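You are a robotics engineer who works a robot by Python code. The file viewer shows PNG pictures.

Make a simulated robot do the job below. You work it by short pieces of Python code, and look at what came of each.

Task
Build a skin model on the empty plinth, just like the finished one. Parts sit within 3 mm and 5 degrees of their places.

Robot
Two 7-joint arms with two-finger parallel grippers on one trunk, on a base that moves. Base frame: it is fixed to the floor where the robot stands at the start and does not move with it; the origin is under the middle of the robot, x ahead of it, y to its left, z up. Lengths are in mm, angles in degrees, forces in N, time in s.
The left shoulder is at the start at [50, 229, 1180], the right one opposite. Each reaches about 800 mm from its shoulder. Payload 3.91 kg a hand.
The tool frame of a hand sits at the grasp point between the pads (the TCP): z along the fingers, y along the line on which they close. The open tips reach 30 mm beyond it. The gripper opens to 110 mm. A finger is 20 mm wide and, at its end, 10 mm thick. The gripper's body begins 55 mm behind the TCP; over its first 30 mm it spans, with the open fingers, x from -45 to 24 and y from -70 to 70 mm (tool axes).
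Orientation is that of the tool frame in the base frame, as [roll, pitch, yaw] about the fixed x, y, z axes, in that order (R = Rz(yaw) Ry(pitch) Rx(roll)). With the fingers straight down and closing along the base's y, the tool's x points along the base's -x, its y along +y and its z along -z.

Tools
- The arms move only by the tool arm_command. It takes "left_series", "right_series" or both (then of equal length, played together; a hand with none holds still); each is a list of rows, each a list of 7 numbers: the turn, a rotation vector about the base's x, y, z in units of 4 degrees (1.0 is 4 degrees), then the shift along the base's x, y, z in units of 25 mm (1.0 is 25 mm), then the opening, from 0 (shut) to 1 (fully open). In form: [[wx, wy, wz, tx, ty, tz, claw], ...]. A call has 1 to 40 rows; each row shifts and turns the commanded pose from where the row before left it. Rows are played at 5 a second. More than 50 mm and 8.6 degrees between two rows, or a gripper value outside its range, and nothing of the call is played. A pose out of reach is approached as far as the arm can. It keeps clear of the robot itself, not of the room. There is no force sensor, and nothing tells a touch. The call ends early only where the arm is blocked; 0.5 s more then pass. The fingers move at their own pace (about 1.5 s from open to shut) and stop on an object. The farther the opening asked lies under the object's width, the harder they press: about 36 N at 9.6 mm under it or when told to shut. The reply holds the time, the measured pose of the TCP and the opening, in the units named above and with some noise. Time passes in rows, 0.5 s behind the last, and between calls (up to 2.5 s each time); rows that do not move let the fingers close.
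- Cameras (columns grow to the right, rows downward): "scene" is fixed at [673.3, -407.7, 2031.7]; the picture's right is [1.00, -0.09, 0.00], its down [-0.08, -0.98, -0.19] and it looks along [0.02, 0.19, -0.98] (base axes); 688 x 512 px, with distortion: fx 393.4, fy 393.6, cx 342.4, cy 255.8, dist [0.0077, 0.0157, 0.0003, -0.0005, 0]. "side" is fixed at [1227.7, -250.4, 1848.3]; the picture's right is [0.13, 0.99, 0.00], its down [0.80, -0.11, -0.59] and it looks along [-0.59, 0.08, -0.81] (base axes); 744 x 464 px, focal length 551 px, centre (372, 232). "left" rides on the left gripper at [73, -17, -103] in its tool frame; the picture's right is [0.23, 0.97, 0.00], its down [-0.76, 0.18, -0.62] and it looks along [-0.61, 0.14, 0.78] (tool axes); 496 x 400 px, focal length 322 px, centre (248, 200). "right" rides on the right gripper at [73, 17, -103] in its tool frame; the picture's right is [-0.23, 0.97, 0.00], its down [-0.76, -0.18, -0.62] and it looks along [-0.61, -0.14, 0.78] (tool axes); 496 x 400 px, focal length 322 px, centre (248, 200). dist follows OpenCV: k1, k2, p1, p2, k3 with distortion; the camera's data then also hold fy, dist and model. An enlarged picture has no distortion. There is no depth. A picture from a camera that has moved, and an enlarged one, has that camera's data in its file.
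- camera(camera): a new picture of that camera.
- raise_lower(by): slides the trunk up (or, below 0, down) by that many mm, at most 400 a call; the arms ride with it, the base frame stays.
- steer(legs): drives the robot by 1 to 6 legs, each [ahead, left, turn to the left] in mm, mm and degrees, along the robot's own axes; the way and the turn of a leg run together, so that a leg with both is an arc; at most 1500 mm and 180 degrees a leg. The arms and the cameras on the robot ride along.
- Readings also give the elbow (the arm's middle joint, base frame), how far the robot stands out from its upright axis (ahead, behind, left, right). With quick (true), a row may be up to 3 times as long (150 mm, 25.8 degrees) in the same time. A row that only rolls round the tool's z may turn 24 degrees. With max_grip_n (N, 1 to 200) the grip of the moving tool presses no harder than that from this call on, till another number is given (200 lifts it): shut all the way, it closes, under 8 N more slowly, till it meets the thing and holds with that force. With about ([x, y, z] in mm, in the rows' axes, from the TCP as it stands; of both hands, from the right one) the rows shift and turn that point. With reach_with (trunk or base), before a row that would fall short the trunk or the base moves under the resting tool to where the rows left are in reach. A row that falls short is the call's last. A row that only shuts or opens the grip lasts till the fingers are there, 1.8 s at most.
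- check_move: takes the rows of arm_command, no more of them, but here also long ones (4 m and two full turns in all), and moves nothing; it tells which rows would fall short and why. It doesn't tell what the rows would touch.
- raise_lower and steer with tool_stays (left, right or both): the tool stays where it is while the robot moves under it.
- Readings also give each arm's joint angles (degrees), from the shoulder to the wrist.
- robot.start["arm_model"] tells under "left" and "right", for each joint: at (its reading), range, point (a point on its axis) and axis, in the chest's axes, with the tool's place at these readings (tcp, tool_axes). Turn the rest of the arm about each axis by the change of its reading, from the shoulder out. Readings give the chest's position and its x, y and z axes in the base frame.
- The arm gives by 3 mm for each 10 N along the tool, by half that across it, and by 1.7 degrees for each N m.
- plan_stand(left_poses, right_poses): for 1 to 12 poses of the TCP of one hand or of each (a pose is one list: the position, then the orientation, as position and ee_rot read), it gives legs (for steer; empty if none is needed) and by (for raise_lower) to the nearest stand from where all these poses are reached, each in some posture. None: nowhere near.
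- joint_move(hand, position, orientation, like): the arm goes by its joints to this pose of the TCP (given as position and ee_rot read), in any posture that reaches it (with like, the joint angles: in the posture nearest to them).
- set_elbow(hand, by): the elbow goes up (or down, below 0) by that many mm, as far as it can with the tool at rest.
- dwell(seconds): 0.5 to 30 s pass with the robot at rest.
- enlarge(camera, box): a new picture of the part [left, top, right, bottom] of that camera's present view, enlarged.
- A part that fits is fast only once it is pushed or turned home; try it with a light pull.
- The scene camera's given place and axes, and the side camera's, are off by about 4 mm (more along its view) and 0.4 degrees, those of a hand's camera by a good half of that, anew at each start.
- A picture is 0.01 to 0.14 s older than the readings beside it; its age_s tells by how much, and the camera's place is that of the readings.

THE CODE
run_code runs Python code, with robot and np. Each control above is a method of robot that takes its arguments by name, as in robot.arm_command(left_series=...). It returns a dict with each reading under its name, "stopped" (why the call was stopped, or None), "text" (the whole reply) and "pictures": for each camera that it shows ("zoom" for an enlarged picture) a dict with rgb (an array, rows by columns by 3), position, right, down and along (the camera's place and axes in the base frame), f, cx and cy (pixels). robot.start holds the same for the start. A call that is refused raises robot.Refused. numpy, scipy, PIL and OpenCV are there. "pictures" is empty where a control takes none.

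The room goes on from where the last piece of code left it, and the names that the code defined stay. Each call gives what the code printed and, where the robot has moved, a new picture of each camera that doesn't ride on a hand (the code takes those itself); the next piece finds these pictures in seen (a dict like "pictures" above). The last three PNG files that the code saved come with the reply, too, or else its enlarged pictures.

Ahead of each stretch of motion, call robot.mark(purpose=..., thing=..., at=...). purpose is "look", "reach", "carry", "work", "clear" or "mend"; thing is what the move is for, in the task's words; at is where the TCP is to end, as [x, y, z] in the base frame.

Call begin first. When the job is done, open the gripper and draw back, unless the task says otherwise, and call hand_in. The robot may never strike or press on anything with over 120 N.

Request:
begin()

```text
The code runs in /workdir/runs/start0.
clock: 0.0
left_position: [506.1, 71.1, 1165.6]
left_ee_rot: [179.9, 0.0, -180.0]
left_finger_gap: 110.2
left_joint angles: [111.0, 18.2, -90.1, 73.1, -72.5, 101.8, -123.2]
left_elbow: [329.6, 308.7, 1286.5]
right_position: [362.1, -304.5, 1000.4]
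right_ee_rot: [-180.0, -0.1, 180.0]
right_finger_gap: 109.9
right_joint angles: [-32.1, 123.1, 22.1, 124.3, 106.6, -63.4, 45.7]
right_elbow: [161.1, -483.3, 1319.5]
trunk travel left (down, up): [-400.0, 103.0]
robot x, y, heading: [0.8, -1.1, 0.1]
stands out: [554.0, 295.0, 368.0, 559.0]
chest position: [1.4, 1.0, 1180.5]
chest axes: [[1.0, 0.0, 0.0], [0.0, 1.0, 0.0], [0.0, 0.0, 1.0]]
at 0 s; pictures: scene, side
```

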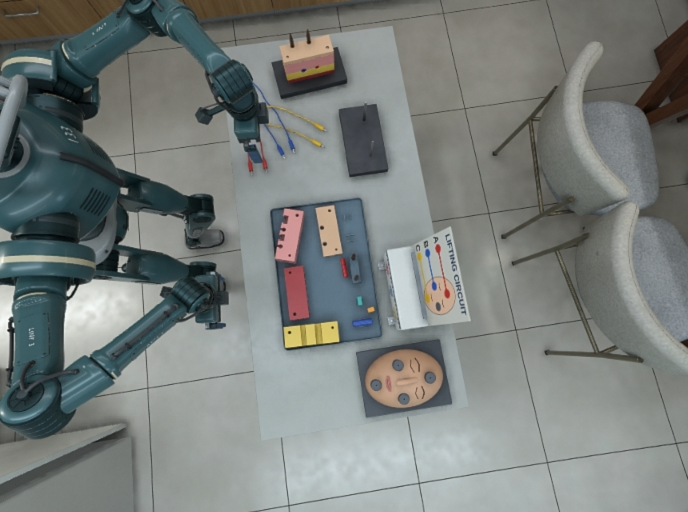

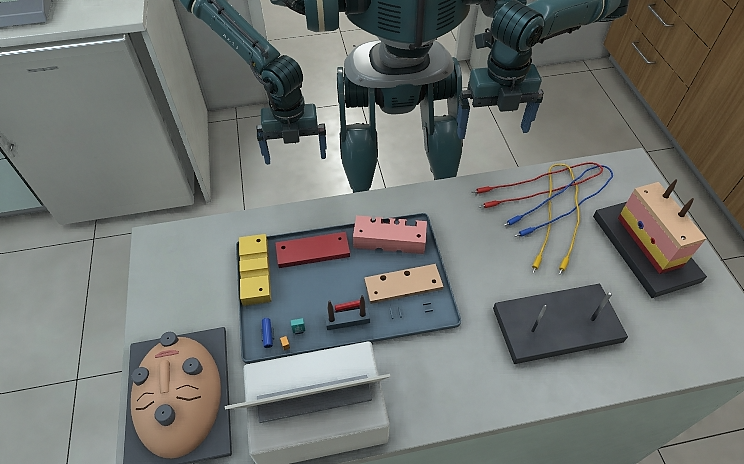

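```python
from PIL import Image
import cv2, json
def save(p,name):
    Image.fromarray(np.asarray(p['rgb']).astype('uint8')).save(name)
Z={}
def zoom(cam,box,name):
    r=robot.enlarge(camera=cam,box=box)
    p=r['pictures']['zoom']; Z[name]=p; save(p,name+'.png'); print(name,p['rgb'].shape,{k:v for k,v in p.items() if k!='rgb'}); return p
zoom('side',[590,165,714,305],'s_fin')
zoom('side',[230,200,350,365],'s_trayL')
zoom('side',[320,200,470,345],'s_trayR')
print(robot.start.keys())
print(robot.start['arm_model'])
```

```text
s_fin (464, 744, 3) {'position': array([1227.7, -250.4, 1848.3]), 'right': array([0.1333, 0.9911, 0.    ]), 'down': array([ 0.798 , -0.1073, -0.593 ]), 'along': array([-0.5877,  0.079 , -0.8052]), 'f': 1827.6, 'cx': -488.9, 'cy': 222.1, 'age_s': 0.047}
s_trayL (464, 744, 3) {'position': array([1227.7, -250.4, 1848.3]), 'right': array([0.1333, 0.9911, 0.    ]), 'down': array([ 0.798 , -0.1073, -0.593 ]), 'along': array([-0.5877,  0.079 , -0.8052]), 'f': 1550.7, 'cx': 602.6, 'cy': 90.0, 'age_s': 0.047}
s_trayR (464, 744, 3) {'position': array([1227.7, -250.4, 1848.3]), 'right': array([0.1333, 0.9911, 0.    ]), 'down': array([ 0.798 , -0.1073, -0.593 ]), 'along': array([-0.5877,  0.079 , -0.8052]), 'f': 1764.6, 'cx': 298.4, 'cy': 102.4, 'age_s': 0.047}
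dict_keys(['stopped', 'text', 'clock', 'left_position', 'left_ee_rot', 'left_finger_gap', 'left_joint angles', 'left_elbow', 'right_position', 'right_ee_rot', 'right_finger_gap', 'right_joint angles', 'right_elbow', 'trunk travel left (down, up)', 'robot x, y, heading', 'stands out', 'chest position', 'chest axes', 'pictures', 'arm_model'])
{'left': {'at': [111.01, 18.16, -90.11, 73.12, -72.51, 101.78, -123.24], 'range': [[-66.0, 170.0], [-23.0, 147.0], [-147.0, 147.0], [2.0, 144.0], [-164.0, 164.0], [-115.0, 115.0], [-172.0, 172.0]], 'point': [[50.0, 164.6, 0.0], [50.0, 229.0, 0.0], [132.5, 258.0, 31.7], [330.8, 306.6, 107.8], [397.6, 239.5, 133.3], [507.1, 72.4, 175.0], [507.1, 72.4, 120.0]], 'axis': [[0.0, -1.0, 0.0], [-0.3586, 0.0, 0.9335], [-0.887, -0.3116, -0.3407], [0.358, 0.0018, -0.9337], [-0.5366, 0.8188, -0.2042], [0.8364, 0.5481, -0.0001], [0.0001, 0.0, 1.0]], 'slides': [False, False, False, False, False, False, False], 'tcp': [507.0, 72.4, -15.0], 'tool_axes': [[-1.0, 0.0, 0.0001], [0.0, 1.0, 0.0], [-0.0001, 0.0, -1.0]]}, 'right': {'at': [-32.08, 123.11, 22.06, 124.28, 106.63, -63.43, 45.74], 'range': [[-66.0, 170.0], [-23.0, 147.0], [-147.0, 147.0], [2.0, 144.0], [-164.0, 164.0], [-115.0, 115.0], [-172.0, 172.0]], 'point': [[50.0, -164.6, 0.0], [50.0, -229.0, 0.0], [77.0, -306.9, 43.0], [159.0, -484.6, 139.0], [234.4, -434.5, 101.2], [361.6, -303.7, 10.0], [361.6, -303.7, -45.0]], 'axis': [[0.0, -1.0, 0.0], [-0.8473, 0.0, 0.5311], [0.2901, -0.8376, 0.4629], [0.094, 0.5063, 0.8572], [0.6236, 0.6413, -0.4471], [0.7167, -0.6974, -0.0006], [-0.0003, 0.0006, -1.0]], 'slides': [False, False, False, False, False, False, False], 'tcp': [361.5, -303.6, -180.0], 'tool_axes': [[-1.0, -0.0007, 0.0003], [-0.0007, 1.0, 0.0006], [-0.0003, 0.0006, -1.0]]}}
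at 0 s; pictures: s_fin.png, s_trayL.png, s_trayR.png
```

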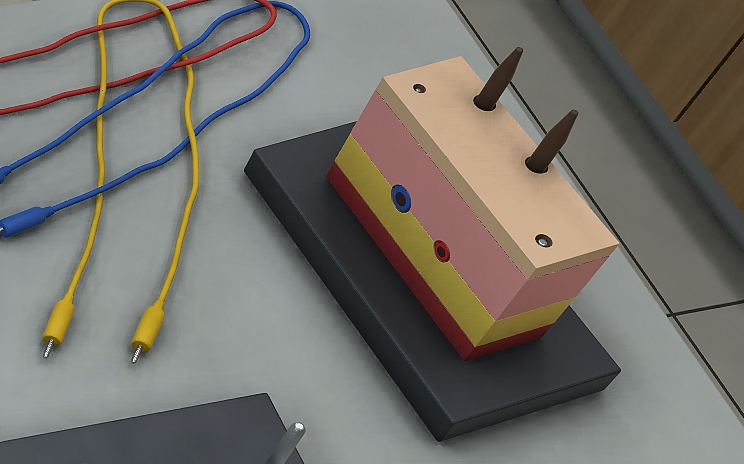

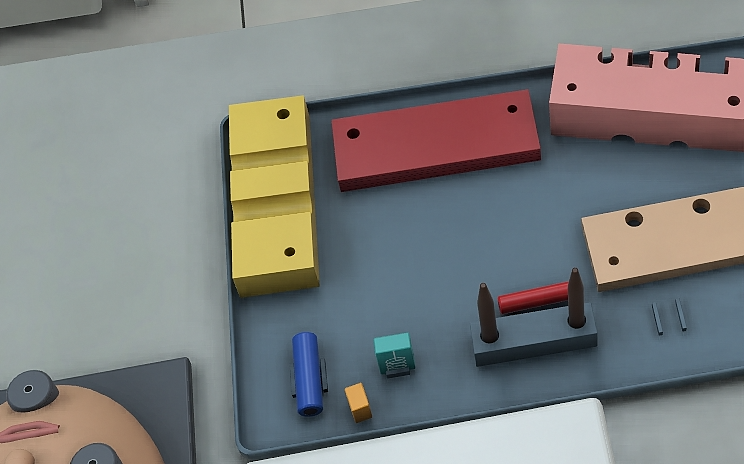

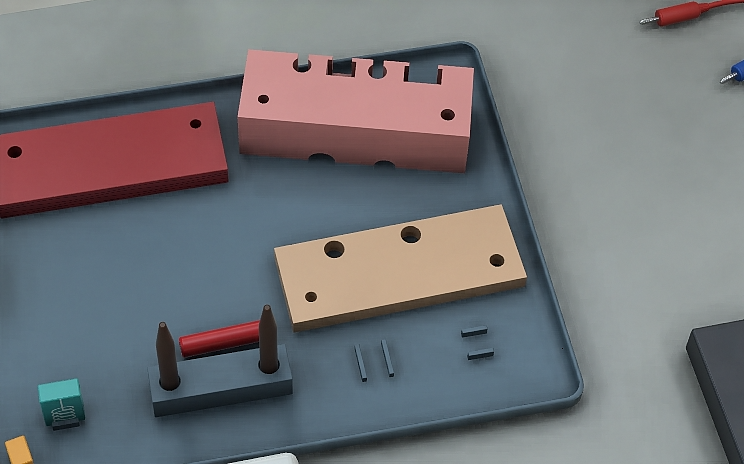

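```python
zoom('scene',[265,22,355,102],'c_fin')
zoom('scene',[325,95,405,185],'c_pl')
zoom('scene',[262,195,382,285],'c_trayU')
```

```text
c_fin (510, 688, 3) {'position': array([ 673.3, -407.7, 2031.7]), 'right': array([ 0.9963, -0.0856,  0.    ]), 'down': array([-0.084 , -0.9778, -0.1919]), 'along': array([ 0.0164,  0.1912, -0.9814]), 'f': 2529.3, 'cx': 551.6, 'cy': 1496.0, 'age_s': 0.042}
c_pl (510, 688, 3) {'position': array([ 673.3, -407.7, 2031.7]), 'right': array([ 0.9963, -0.0856,  0.    ]), 'down': array([-0.084 , -0.9778, -0.1919]), 'along': array([ 0.0164,  0.1912, -0.9814]), 'f': 2232.8, 'cx': 215.6, 'cy': 911.0, 'age_s': 0.042}
c_trayU (510, 688, 3) {'position': array([ 673.3, -407.7, 2031.7]), 'right': array([ 0.9963, -0.0856,  0.    ]), 'down': array([-0.084 , -0.9778, -0.1919]), 'along': array([ 0.0164,  0.1912, -0.9814]), 'f': 2228.8, 'cx': 459.4, 'cy': 344.1, 'age_s': 0.042}
at 0 s; pictures: c_fin.png, c_pl.png, c_trayU.png
```

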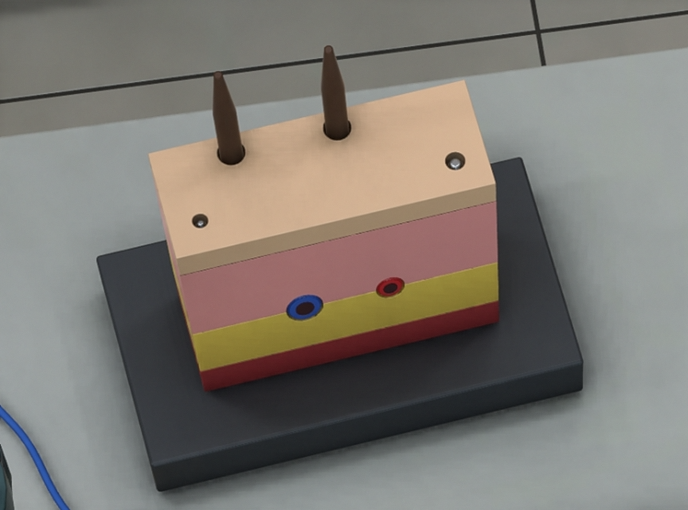

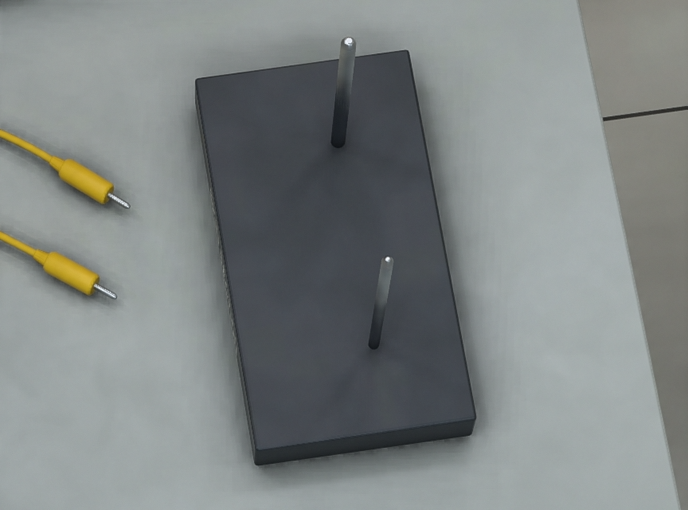

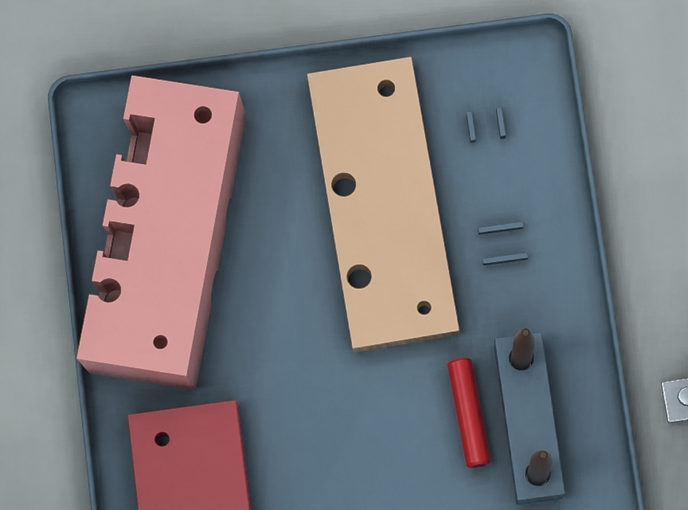

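```python
zoom('scene',[270,265,390,355],'c_trayD')
zoom('side',[490,275,630,370],'s_pl')
zoom('scene',[325,245,385,335],'c_small')
```

```text
c_trayD (510, 688, 3) {'position': array([ 673.3, -407.7, 2031.7]), 'right': array([ 0.9963, -0.0856,  0.    ]), 'down': array([-0.084 , -0.9778, -0.1919]), 'along': array([ 0.0164,  0.1912, -0.9814]), 'f': 2230.8, 'cx': 414.0, 'cy': -52.1, 'age_s': 0.042}
s_pl (464, 744, 3) {'position': array([1227.7, -250.4, 1848.3]), 'right': array([0.1333, 0.9911, 0.    ]), 'down': array([ 0.798 , -0.1073, -0.593 ]), 'along': array([-0.5877,  0.079 , -0.8052]), 'f': 2693.4, 'cx': -546.2, 'cy': -210.0, 'age_s': 0.047}
c_small (510, 688, 3) {'position': array([ 673.3, -407.7, 2031.7]), 'right': array([ 0.9963, -0.0856,  0.    ]), 'down': array([-0.084 , -0.9778, -0.1919]), 'along': array([ 0.0164,  0.1912, -0.9814]), 'f': 2230.8, 'cx': 272.5, 'cy': 61.0, 'age_s': 0.042}
at 0 s; pictures: c_trayD.png, s_pl.png, c_small.png
```

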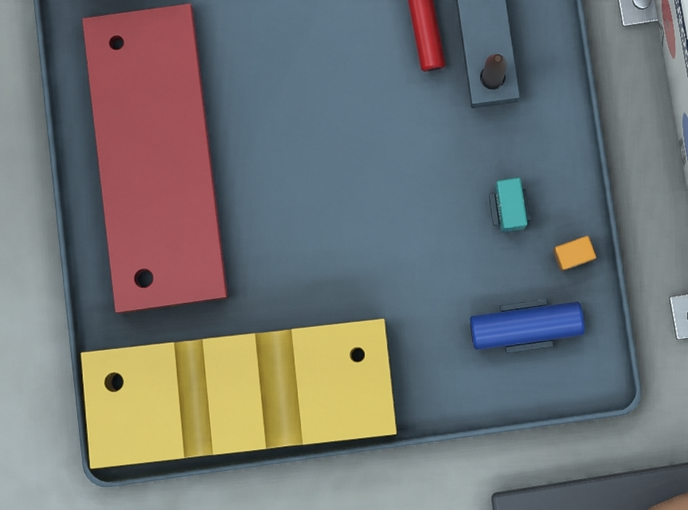

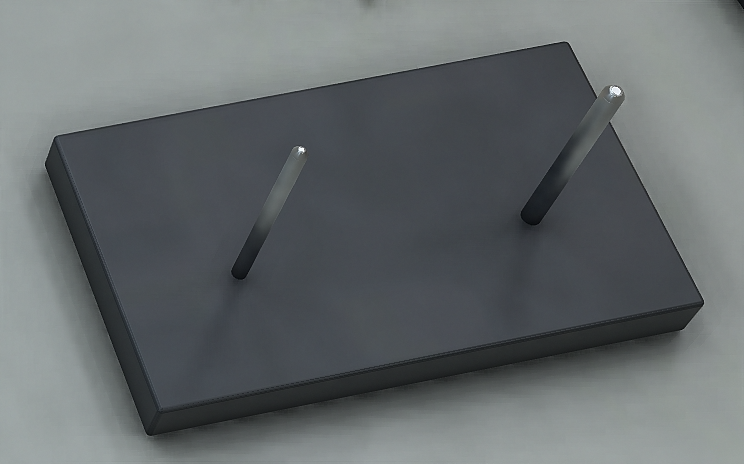

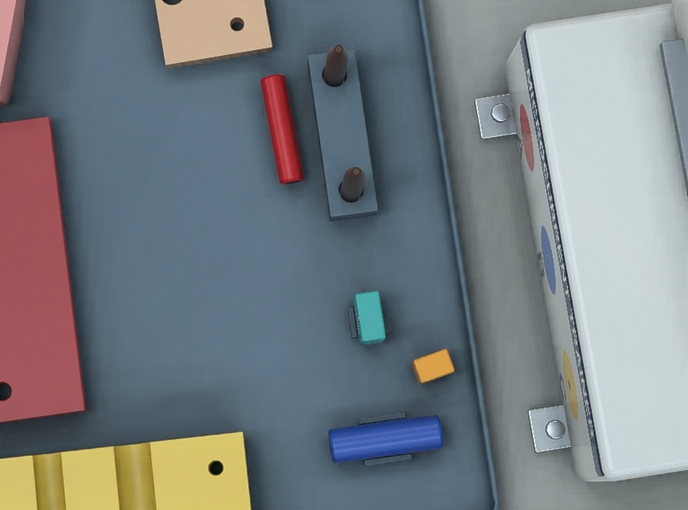

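```python
def cam(c,name):
    r=robot.camera(camera=c); p=r['pictures'][c]; Z[name]=p; save(p,name+'.png'); print(name,{k:(np.round(v,4).tolist() if hasattr(v,'shape') else v) for k,v in p.items() if k!='rgb'}); return p
cam('left','l0'); cam('right','r0')
```

```text
l0 {'position': [434.2, 55.7, 1268.4], 'right': [-0.2269, 0.9739, -0.0014], 'down': [0.7618, 0.1784, 0.6228], 'along': [0.6068, 0.1403, -0.7824], 'f': 321.8, 'cx': 248.0, 'cy': 200.0, 'age_s': 0.023}
r0 {'position': [288.3, -287.0, 1102.9], 'right': [0.2267, 0.9739, -0.0002], 'down': [0.7609, -0.177, 0.6242], 'along': [0.6079, -0.1417, -0.7813], 'f': 321.8, 'cx': 248.0, 'cy': 200.0, 'age_s': 0.034}
at 0 s; pictures: l0.png, r0.png
```

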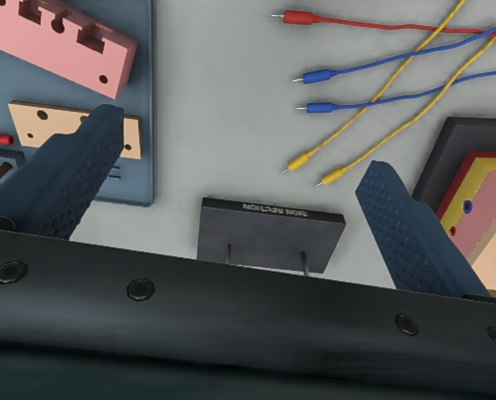

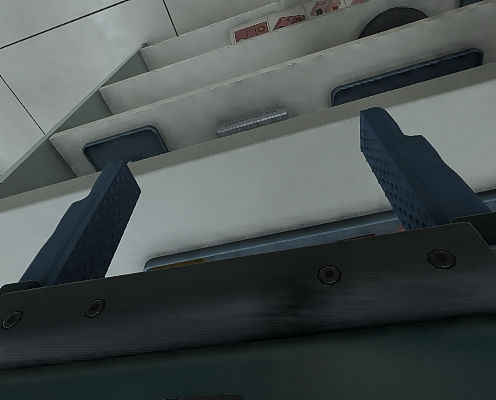

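```python
from scipy.spatial.transform import Rotation as Rot
from scipy.optimize import least_squares
np.set_printoptions(precision=1,suppress=True,linewidth=160)
def ray(p,u,v):
    d=np.array(p['along'])+(u-p['cx'])/p['f']*np.array(p['right'])+(v-p['cy'])/p['f']*np.array(p['down'])
    return np.array(p['position'],float),d/np.linalg.norm(d)
def proj(p,X):
    X=np.asarray(X,float)-np.array(p['position'])
    z=X@np.array(p['along'])
    return np.stack([p['cx']+p['f']*(X@np.array(p['right']))/z,p['cy']+p['f']*(X@np.array(p['down']))/z],-1)
def onz(p,u,v,z):
    o,d=ray(p,u,v); return o+d*(z-o[2])/d[2]
def tri(*obs):
    A=np.zeros((3,3));b=np.zeros(3);rs=[]
    for n,u,v in obs:
        o,d=ray(Z[n],u,v);M=np.eye(3)-np.outer(d,d);A+=M;b+=M@o;rs.append((o,M))
    X=np.linalg.solve(A,b)
    return X,[round(float(np.linalg.norm(M@(X-o))),1) for o,M in rs]
T={
'fin top -x+y':[('c_fin',149,154),('s_fin',462,56)],
'fin top +x+y':[('c_fin',465,81),('s_fin',619,245)],
'fin top +x-y':[('c_fin',495,184),('s_fin',535,270)],
'fin top -x-y':[('c_fin',177,260),('s_fin',384,77)],
'fin bot -x-y':[('c_fin',204,391),('s_fin',326,178)],
'fin bot +x-y':[('c_fin',498,322),('s_fin',468,361)],
'fin hair1':[('c_fin',218,73),('s_fin',520,48)],
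'fin hair2':[('c_fin',328,46),('s_fin',575,111)],
'fin blue':[('c_fin',304,307),('s_fin',401,198)],
'fin red':[('c_fin',390,287),('s_fin',442,251)],
'pl -x+y':[('c_pl',196,78),('s_pl',568,42)],
'pl +x+y':[('c_pl',408,50),('s_pl',703,303)],
'pl +x-y':[('c_pl',476,419),('s_pl',160,411)],
'pl -x-y':[('c_pl',255,451),('s_pl',56,136)],
'pl +x-y bot':[('c_pl',472,434),('s_pl',149,435)],
'pinB top':[('c_pl',348,42),('s_pl',615,91)],
'pinS top':[('c_pl',388,259),('s_pl',301,150)],
'pinB base':[('c_pl',338,142),('s_pl',530,217)],
'pinS base':[('c_pl',374,344),('s_pl',239,273)],
'red hB':[('c_trayD',143.5,278),('s_trayL',353,133)],
'red hS':[('c_trayD',116,42.5),('s_trayL',512,108.5)],
'yel hB':[('c_trayD',114,382),('s_trayL',283,114)],
'yel hS':[('c_trayD',357,354.5),('s_trayL',289.5,252)],
'pink hB':[('c_trayU',203,115),('s_trayR',447.5,115)],
'pink hS':[('c_trayU',160,342),('s_trayR',263.5,99)],
'tan hB':[('c_trayU',386,88),('s_trayR',497,260)],
'tan hS':[('c_trayU',424,308),('s_trayR',311,297)],
'tan h1':[('c_trayU',359,276),('s_trayR',334,249)],
'tan h2':[('c_trayU',343.5,184),('s_trayR',410.5,234.5)],
'hairA tip':[('c_trayU',525,332),('s_trayR',267,307)],
'hairB tip':[('c_trayU',543,454),('s_trayR',162,324)],
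}
P={}
for k,o in T.items():
    P[k],e=tri(*o); print(k,P[k],e)
```

```text
fin top -x+y [ 559.2  436.1 1000.6] [3.5, 3.5]
fin top +x+y [ 707.8  462.1 1000.5] [3.6, 3.6]
fin top +x-y [717.4 407.1 999.7] [3.7, 3.7]
fin top -x-y [568.8 381.  999.9] [3.0, 3.0]
fin bot -x-y [567.8 383.6 897.7] [4.0, 4.0]
fin bot +x-y [716.8 410.2 899.8] [2.2, 2.2]
fin hair1 [ 597.5  432.  1051.3] [3.8, 3.8]
fin hair2 [ 647.   441.3 1051.4] [4.0, 4.0]
fin blue [622.8 390.8 946.3] [3.5, 3.5]
fin red [664.8 398.2 946.4] [3.3, 3.3]
pl -x+y [722.  281.1 899.9] [3.3, 3.3]
pl +x+y [841.1 287.7 901. ] [3.0, 3.0]
pl +x-y [855.7  68.2 899.6] [2.1, 2.1]
pl -x-y [735.4  61.4 896.7] [2.1, 2.1]
pl +x-y bot [856.   68.6 878. ] [2.3, 2.3]
pinB top [796.6 234.8 998.4] [2.8, 2.8]
pinS top [805.  114.1 998.8] [2.7, 2.7]
pinB base [796.9 235.5 900.8] [2.9, 2.9]
pinS base [805.  115.  900.6] [2.7, 2.7]
red hB [ 541.7 -345.6  889.2] [2.4, 2.4]
red hS [ 535.2 -224.4  889.7] [2.7, 2.7]
yel hB [ 525.1 -396.   900.1] [2.2, 2.2]
yel hS [ 646.8 -392.9  901.1] [2.1, 2.1]
pink hB [570.1 -61.2 917.2] [2.9, 2.9]
pink hS [ 540.5 -178.8  916. ] [2.6, 2.6]
tan hB [665.7 -45.3 888.1] [2.7, 2.7]
tan hS [ 676.1 -166.1  886.7] [2.3, 2.3]
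tan h1 [ 643.5 -146.5  887.4] [2.6, 2.6]
tan h2 [639.1 -96.1 887.4] [2.8, 2.8]
hairA tip [ 724.  -198.8  964.8] [2.2, 2.2]
hairB tip [ 727.2 -259.4  965.1] [2.2, 2.2]
at 0 s; pictures: none, as the robot has not moved
```

```python
def zoomat(cam_,X,name,k=6.0,quiet=True,sv=True):
    base=robot.start['pictures'][cam_]
    u,v=proj(base,X)
    H,W=base['rgb'].shape[:2]
    w,h=W/k,H/k
    l=min(max(u-w/2,0),W-w); t=min(max(v-h/2,0),H-h)
    r=robot.enlarge(camera=cam_,box=[int(round(l)),int(round(t)),int(round(l+w)),int(round(t+h))])
    p=r['pictures']['zoom']; Z[name]=p; p['cam']=cam_
    if sv: save(p,name+'.png')
    return p
for n in Z: Z[n]['cam']={'s':'side','c':'scene','l':'left','r':'right'}[n[0]]
for n,X in dict(red=[553,-285,885],yel=[586,-410,890],pink=[543,-118,900],tan=[660,-105,885],fin=[640,420,970],plA=[790,130,930],plB=[790,220,930]).items():
    zoomat('side',X,'s6_'+n,sv=False); zoomat('scene',X,'c6_'+n,sv=False)
zoomat('scene',[740,-300,890],'c6_small',sv=False)
zoomat('side',[740,-340,890],'s6_small')
zoomat('side',[720,-225,910],'s6_hair')
save(Z['s6_pink'],'s6_pink.png')
r=robot.camera(camera='right'); print(r['text']); print(r.keys())
```

```text
taken
dict_keys(['stopped', 'text', 'taken', 'pictures'])
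at 0 s; pictures: s6_small.png, s6_hair.png, s6_pink.png
```

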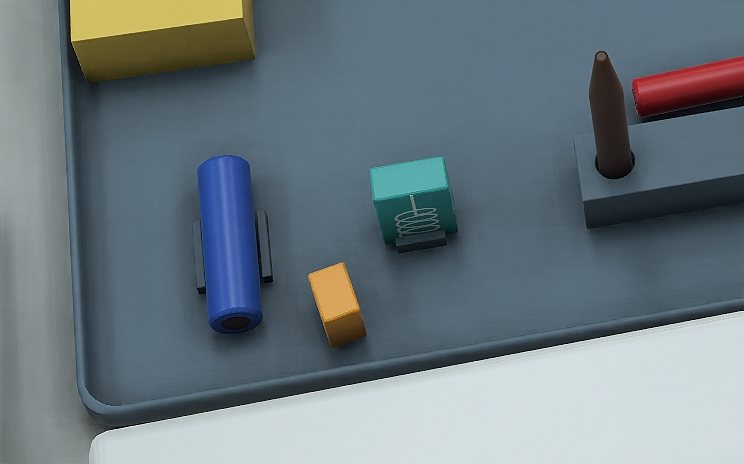

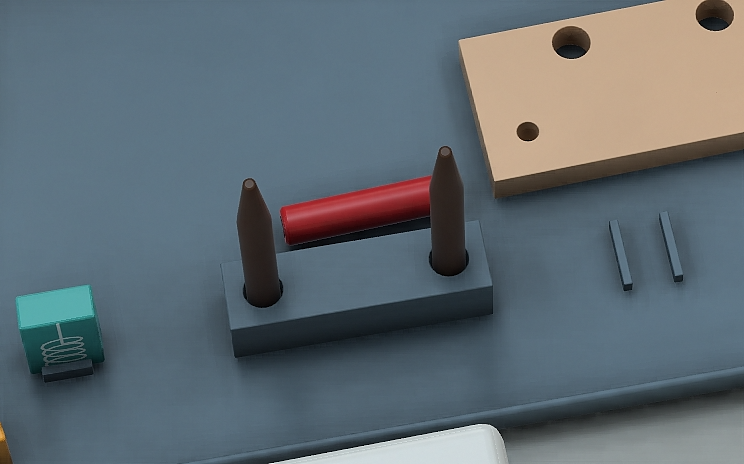

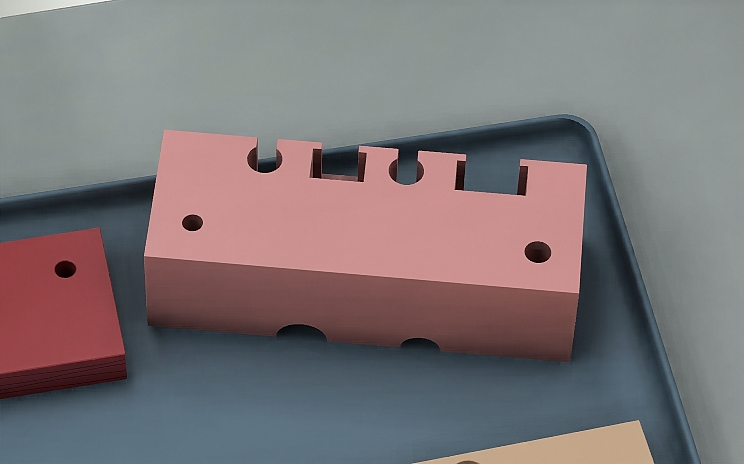

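```python
zoomat('side',[506,71,1165],'s6_LH',k=5); zoomat('side',[362,-304,1000],'s6_RH',k=5); zoomat('scene',[506,71,1165],'c6_LH',k=5,sv=False);zoomat('scene',[362,-304,1000],'c6_RH',k=5,sv=False)
Image.fromarray(np.hstack([Z['c6_LH']['rgb'],Z['c6_RH']['rgb']]).astype('uint8')).save('c_hands.png')
for i in range(5):
    p=robot.camera(camera='right')['pictures']['right']; print(p['position'],np.round(p['along'],4).tolist())
pc=robot.start['pictures']['scene']; print({k:v for k,v in pc.items() if k!='rgb'})
print(onz(pc,224,238,30),onz(pc,214,205,150),onz(pc,223,50,875),onz(pc,262,438,875),onz(pc,392,27,875),onz(pc,467,405,875))
```

```text
[ 288.3 -287.  1102.9] [0.6079, -0.1417, -0.7813]
[ 288.3 -287.  1102.9] [0.6079, -0.1417, -0.7813]
[ 288.3 -287.  1102.9] [0.6079, -0.1417, -0.7813]
[ 288.3 -287.  1102.9] [0.6079, -0.1417, -0.7813]
[ 288.3 -287.  1102.9] [0.6079, -0.1417, -0.7813]
{'position': array([ 673.3, -407.7, 2031.7]), 'right': array([ 1. , -0.1,  0. ]), 'down': array([-0.1, -1. , -0.2]), 'along': array([ 0. ,  0.2, -1. ]), 'f': 393.4, 'cx': 342.4, 'cy': 255.8, 'fy': 393.6, 'dist': array([ 0.,  0.,  0., -0.,  0.]), 'model': 'radial', 'age_s': 0.042}
[ 97.8 129.8  30. ] [ 87.3 271.7 150. ] [355.5 549.  875. ] [ 428.9 -671.6  875. ] [927.1 588.5 875. ] [1002.6 -634.6  875. ]
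at 0 s; pictures: s6_LH.png, s6_RH.png, c_hands.png
```

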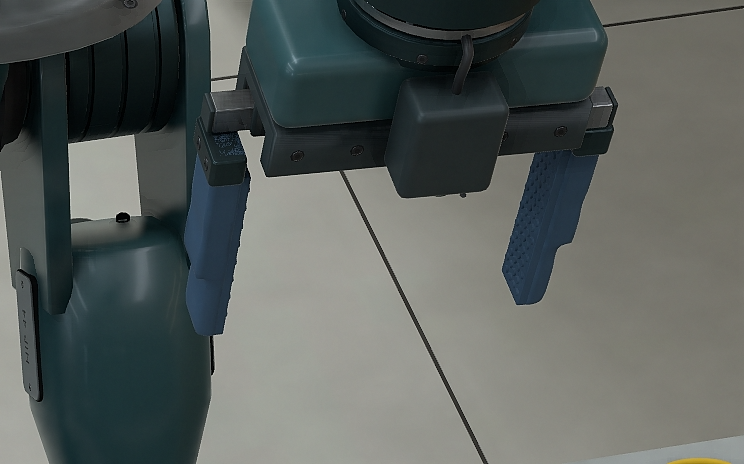

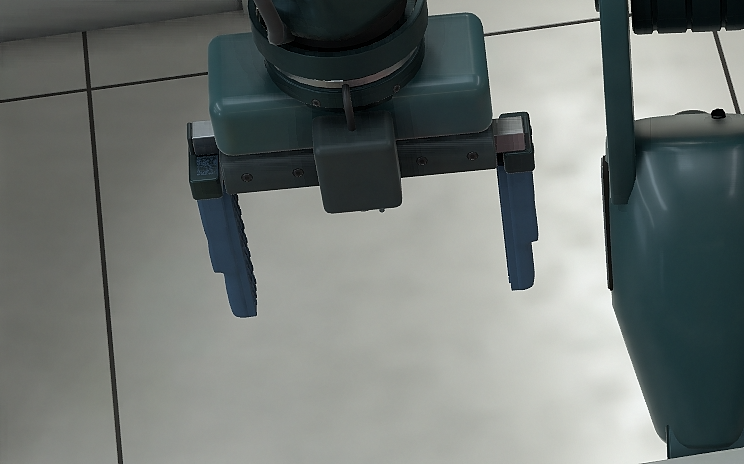

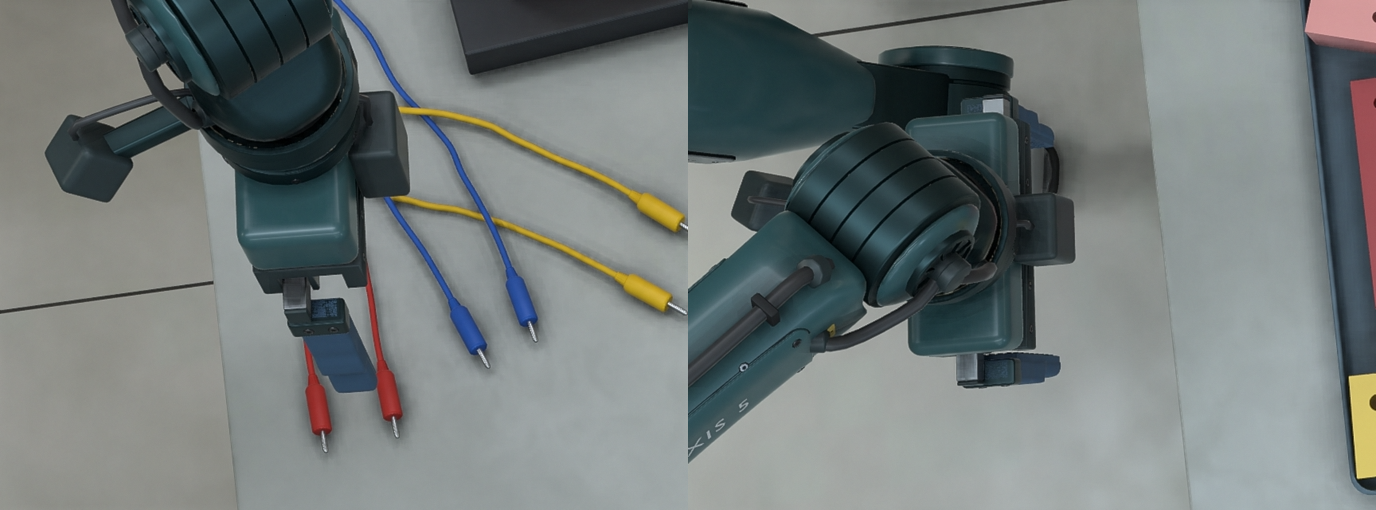

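```python
from scipy import ndimage as ndi
class PS:
    def __init__(s): s.v={}; s.pr={}
    def add(s,k,val,sig=None):
        s.v[k]=np.atleast_1d(np.array(val,float))
        if sig is not None: s.pr[k]=(s.v[k].copy(),np.ones_like(s.v[k])*sig)
S=PS(); V=S.v
S.add('scene',[0]*6,[4,4,6,.4,.4,.4]); S.add('side',[0]*6,[4,4,6,.4,.4,.4])
S.add('left',[0]*6,[2.2,2.2,3,.25,.25,.25]); S.add('right',[0]*6,[2.2,2.2,3,.25,.25,.25])
def cpic(p,v=None):
    v=V if v is None else v
    A=np.array([p['right'],p['down'],p['along']],float).T
    U,_,Vt=np.linalg.svd(A); A=U@Vt
    c=v[p['cam']]
    pos=np.array(p['position'],float)+A@c[:3]
    A=A@Rot.from_rotvec(np.radians(c[3:])).as_matrix()
    if p.get('jit') in v:
        j=v[p['jit']]; pos=pos+j[:3]; A=Rot.from_rotvec(np.radians(j[3:])).as_matrix()@A
    return dict(position=pos,right=A[:,0],down=A[:,1],along=A[:,2],f=p['f'],cx=p['cx'],cy=p['cy'])
def W(pose,pts):
    # pose = x,y,z,yaw
    c,s=np.cos(np.radians(pose[3])),np.sin(np.radians(pose[3]))
    pts=np.asarray(pts,float)
    return pts@np.array([[c,s,0],[-s,c,0],[0,0,1]])+pose[:3]
S.add('LD',[151,56]); S.add('holes',[60.4,-60.4,-12]); S.add('hr',[5,4])
for k,(b,s_) in dict(red=('red hB','red hS'),yel=('yel hB','yel hS'),pink=('pink hB','pink hS'),tan=('tan hB','tan hS'),pl=('pinB base','pinS base')).items():
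    d=P[b]-P[s_]; th=np.degrees(np.arctan2(d[1],d[0])); m=(P[b]+P[s_])/2
    S.add(k,list(W(np.r_[m,th],[0,12,0]))+[th])
S.add('fin',[638.3,421.6,1000,10]); S.add('plLD',[220,120]); S.add('pinH',[98])
def corner(o,a,b,dz=0,ld='LD'): return lambda v: W(v[o],[a*v[ld][0]/2,b*v[ld][1]/2,dz])
def hole(o,i): return lambda v: W(v[o],[v['holes'][i],v['holes'][2],0])
def pintop(i): return lambda v: W(v['pl'],[v['holes'][i],v['holes'][2],v['pinH'][0]])
PT=[]  # (pic,u,v,fn,sigma)
def addT(key,fn,sg=1.0):
    for n,u,w in T[key]: PT.append((n,u,w,fn,sg))
addT('fin top -x+y',corner('fin',-1,1));addT('fin top +x+y',corner('fin',1,1));addT('fin top +x-y',corner('fin',1,-1));addT('fin top -x-y',corner('fin',-1,-1))
addT('pl -x+y',corner('pl',1,1,0,'plLD'),2);addT('pl +x+y',corner('pl',1,-1,0,'plLD'),2);addT('pl +x-y',corner('pl',-1,-1,0,'plLD'),2);addT('pl -x-y',corner('pl',-1,1,0,'plLD'),2)
addT('pinB top',pintop(0));addT('pinS top',pintop(1));addT('pinB base',hole('pl',0),2);addT('pinS base',hole('pl',1),2)
for o in ['red','yel','pink','tan']:
    addT(o+' hB',hole(o,0));addT(o+' hS',hole(o,1))
ED=[] # dict(pic,fn,meas,nrm,ok)
def solve(free,PT,ED,verbose=True):
    ks=list(free); x0=np.concatenate([V[k] for k in ks]); idx=np.cumsum([0]+[len(V[k]) for k in ks])
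    def unp(x):
        v=dict(V)
        for i,k in enumerate(ks): v[k]=x[idx[i]:idx[i+1]]
        return v
    def res(x):
        v=unp(x); cc={}; r=[]
        def C(n):
            if n not in cc: cc[n]=cpic(Z[n],v)
            return cc[n]
        for n,u,w,fn,sg in PT: r.append((proj(C(n),fn(v))-[u,w])/sg)
        for e in ED:
            if e['ok'].sum()==0: continue
            q=proj(C(e['pic']),e['fn'](v)); r.append((((q-e['meas'])*e['nrm']).sum(1))[e['ok']]/e['sg'])
        r=np.concatenate(r)
        r=np.sign(r)*np.sqrt(2*(np.sqrt(1+r*r)-1)+1e-30) if True else r
        pr=[(v[k]-S.pr[k][0])/S.pr[k][1] for k in ks if k in S.pr]
        return np.concatenate([r]+pr+[1e-3*(x-x0)])
    s=least_squares(res,x0,method='lm',diff_step=None,x_scale=1.0)
    v=unp(s.x)
    cov=np.linalg.pinv(s.jac.T@s.jac); sd=np.sqrt(np.diag(cov))
    for i,k in enumerate(ks):
        V[k]=v[k].copy()
        if verbose: print(k,np.round(V[k],2).tolist(),'+-',np.round(sd[idx[i]:idx[i+1]],2).tolist())
    if verbose: print('cost',round(s.cost,1),'n',len(s.fun))
    return s
s=solve(['scene','side','LD','holes','red','yel','pink','tan','pl','fin','plLD','pinH'],PT,[])
def overlay(n,curves,name=None,k=2,crop=None,col=(0,255,0)):
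    im=np.asarray(Z[n]['rgb']).astype('uint8'); im=cv2.resize(im,None,fx=k,fy=k,interpolation=cv2.INTER_CUBIC)
    c=cpic(Z[n])
    for pts in curves:
        q=proj(c,np.atleast_2d(pts))*k-0.5
        if len(q)==1: cv2.circle(im,tuple(int(a) for a in np.round(q[0])),2,(255,0,0),-1)
        else: cv2.polylines(im,[np.round(q*16).astype(np.int32)],False,col,1,cv2.LINE_AA,4)
    if crop: im=im[crop[1]*k:crop[3]*k,crop[0]*k:crop[2]*k]
    if name: Image.fromarray(im).save(name)
    return im
def toolR(e): return Rot.from_euler('xyz',e,degrees=True).as_matrix()
def fingers(pos,rot,gap):
    R=toolR(rot); out=[]
    for sg in (-1,1):
        a=np.array([[-10,sg*gap/2,30],[10,sg*gap/2,30],[10,sg*(gap/2+10),30],[-10,sg*(gap/2+10),30],[-10,sg*gap/2,30],[-10,sg*gap/2,-30],[10,sg*gap/2,-30],[10,sg*gap/2,30]])
        out.append(a@R.T+pos)
    return out
st=robot.start
FL=fingers(st['left_position'],st['left_ee_rot'],110); FR=fingers(st['right_position'],st['right_ee_rot'],110)
a=overlay('s6_LH',FL,crop=(150,150,640,360)); b=overlay('s6_RH',FR,crop=(150,150,640,360))
Image.fromarray(np.vstack([a,b])).save('o1.png')
a=overlay('c6_LH',FL,crop=(250,250,450,450),k=3); b=overlay('c6_RH',FR,crop=(250,250,450,450),k=3)
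Image.fromarray(np.hstack([a,b])).save('o2.png')
a=overlay('l0',FL); b=overlay('r0',FR)
Image.fromarray(np.hstack([a,b])).save('o3.png')
```

```text
scene [-0.15, 0.48, 1.67, -0.24, -0.01, -0.07] +- [3.89, 3.38, 4.58, 0.2, 0.23, 0.26]
side [0.33, -0.38, -1.66, 0.04, -0.04, 0.14] +- [3.42, 3.88, 4.47, 0.21, 0.22, 0.25]
LD [151.27, 56.5] +- [2.09, 0.92]
holes [60.6, -60.79, -11.99] +- [0.92, 1.1, 0.52]
red [549.42, -287.27, 889.75, -86.87] +- [7.07, 4.86, 14.55, 0.4]
yel [585.25, -409.27, 901.49, -178.53] +- [6.8, 5.03, 14.09, 0.38]
pink [542.41, -119.58, 915.59, 76.01] +- [7.37, 5.79, 14.24, 0.39]
tan [657.58, -109.21, 885.65, 94.97] +- [6.37, 5.75, 14.53, 0.39]
pl [787.46, 172.98, 895.81, 93.74] +- [5.63, 8.17, 14.7, 0.29]
fin [636.7, 421.41, 995.2, 9.93] +- [7.1, 11.35, 13.71, 0.32]
plLD [221.06, 119.69] +- [3.15, 1.74]
pinH [98.17] +- [1.84]
cost 5.4 n 136
at 0 s; pictures: o1.png, o2.png, o3.png
```

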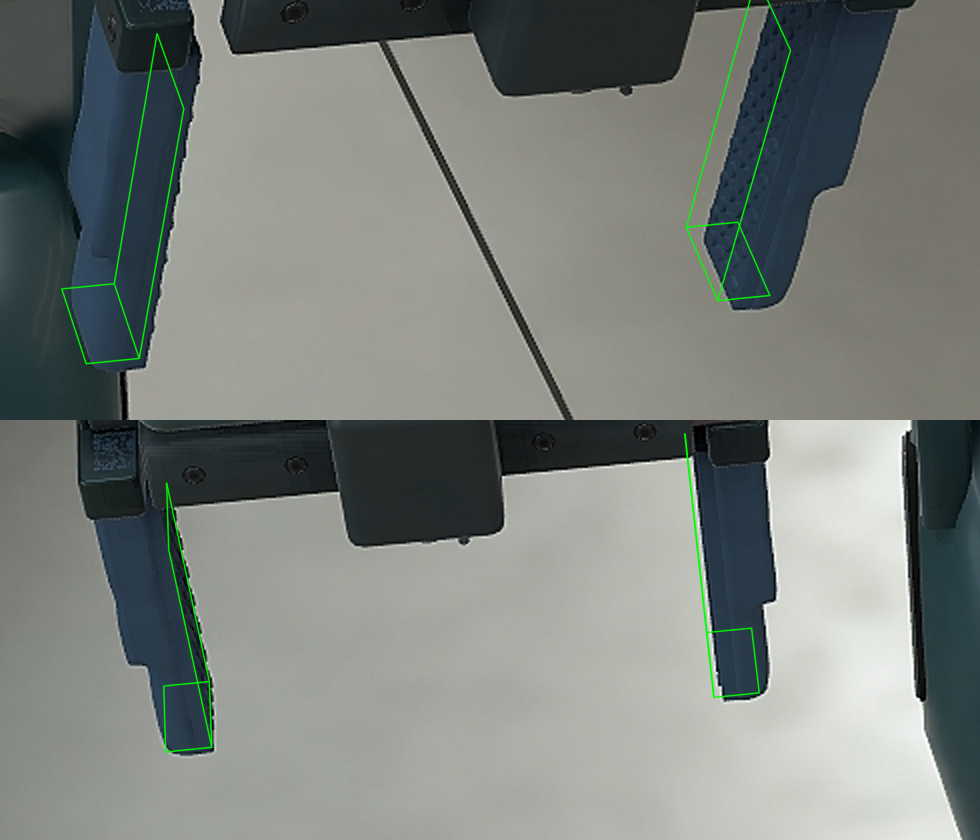

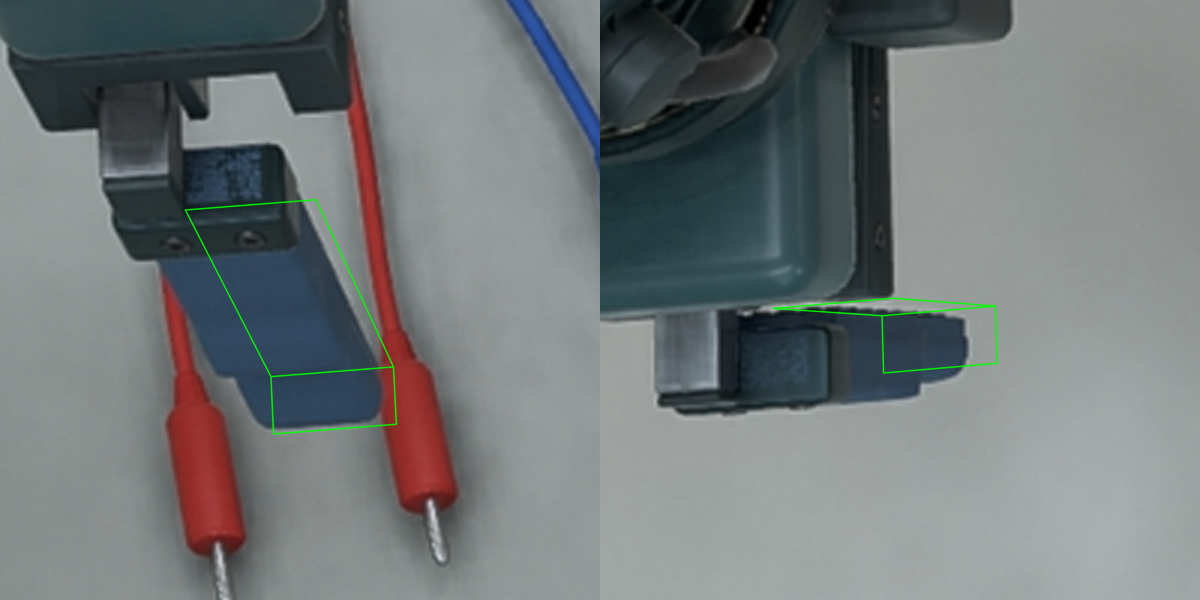

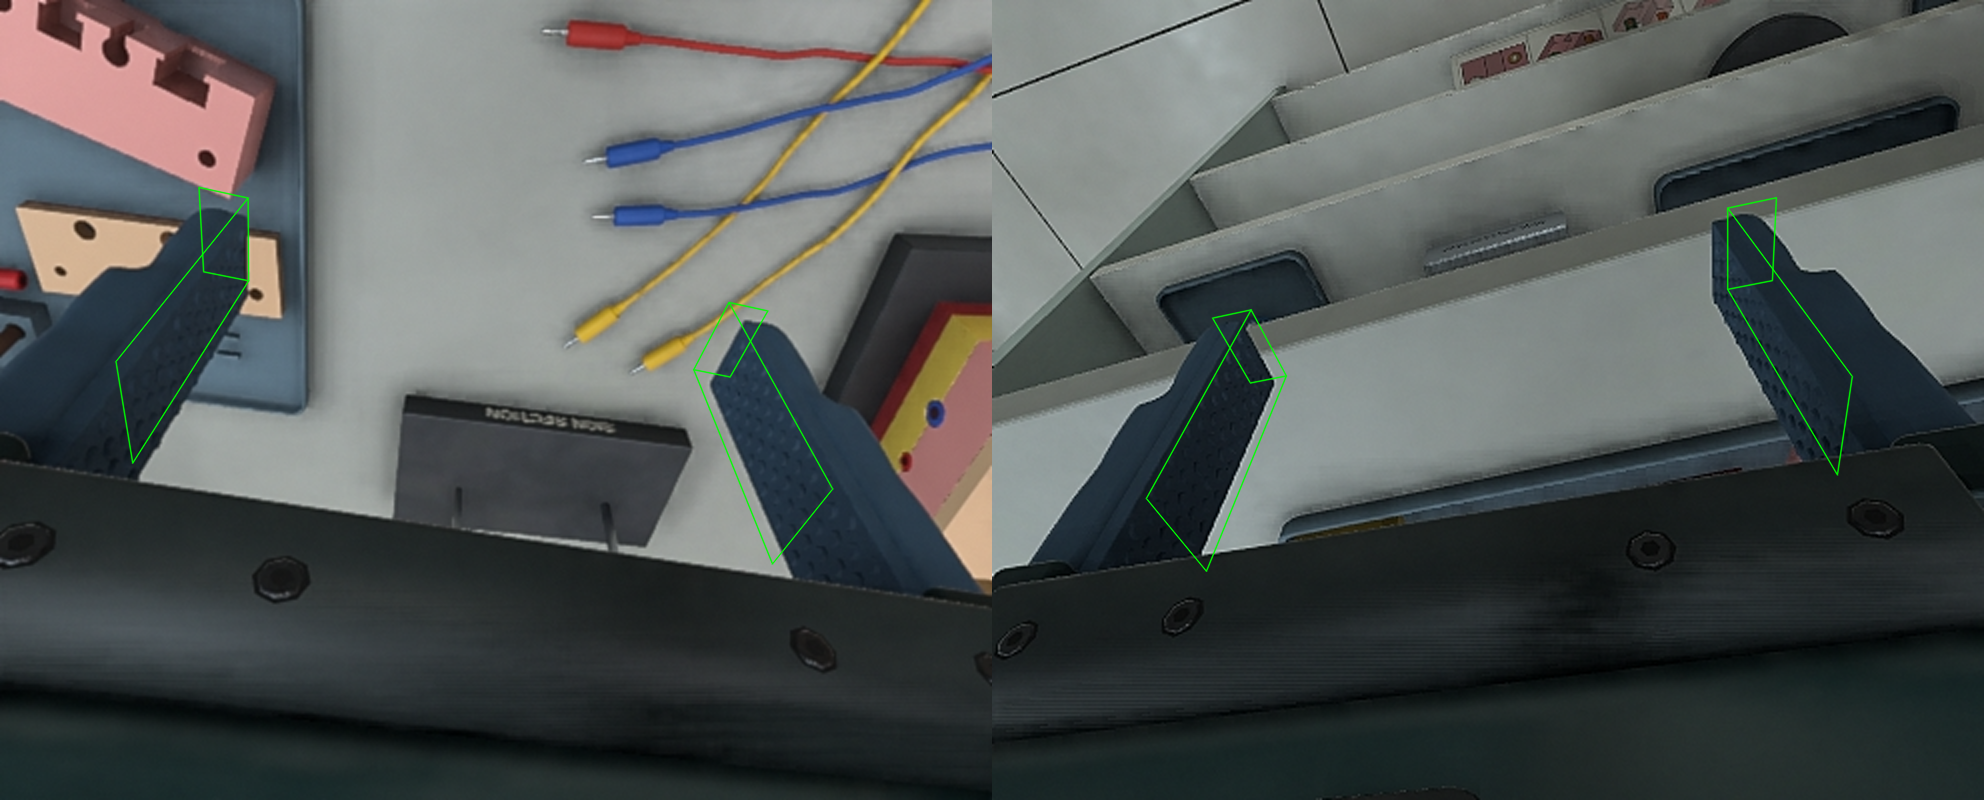

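```python
def zb(cam_,box,name,sv=False):
    r=robot.enlarge(camera=cam_,box=[int(a) for a in box]); p=r['pictures']['zoom']; p['cam']=cam_; Z[name]=p
    if sv: save(p,name+'.png')
    return p
def sheet(names,fn,cols=2):
    ims=[np.asarray(Z[n]['rgb']).astype('uint8') if isinstance(n,str) else n for n in names]
    h=max(i.shape[0] for i in ims); w=max(i.shape[1] for i in ims)
    ims=[np.pad(i,((0,h-i.shape[0]),(0,w-i.shape[1]),(0,0))) for i in ims]
    while len(ims)%cols: ims.append(np.zeros_like(ims[0]))
    Image.fromarray(np.vstack([np.hstack(ims[i:i+cols]) for i in range(0,len(ims),cols)])).save(fn)
zb('left',[0,0,155,125],'l0a'); zb('left',[0,80,155,205],'l0b'); zb('left',[190,170,345,295],'l0c'); zb('left',[341,110,496,235],'l0d')
sheet(['l0a','l0b','l0c','l0d'],'o1.png')
zb('right',[85,140,168,207],'r0a'); zb('right',[335,95,418,162],'r0b'); zb('left',[75,90,158,157],'l0e'); zb('left',[335,145,418,212],'l0f')
sheet(['r0a','r0b','l0e','l0f'],'o2.png')
zb('right',[215,0,400,80],'r0c',True)
print(Z['l0a']['rgb'].shape,Z['r0a']['rgb'].shape)
```

```text
(400, 496, 3) (400, 496, 3)
at 0 s; pictures: o1.png, o2.png, r0c.png
```

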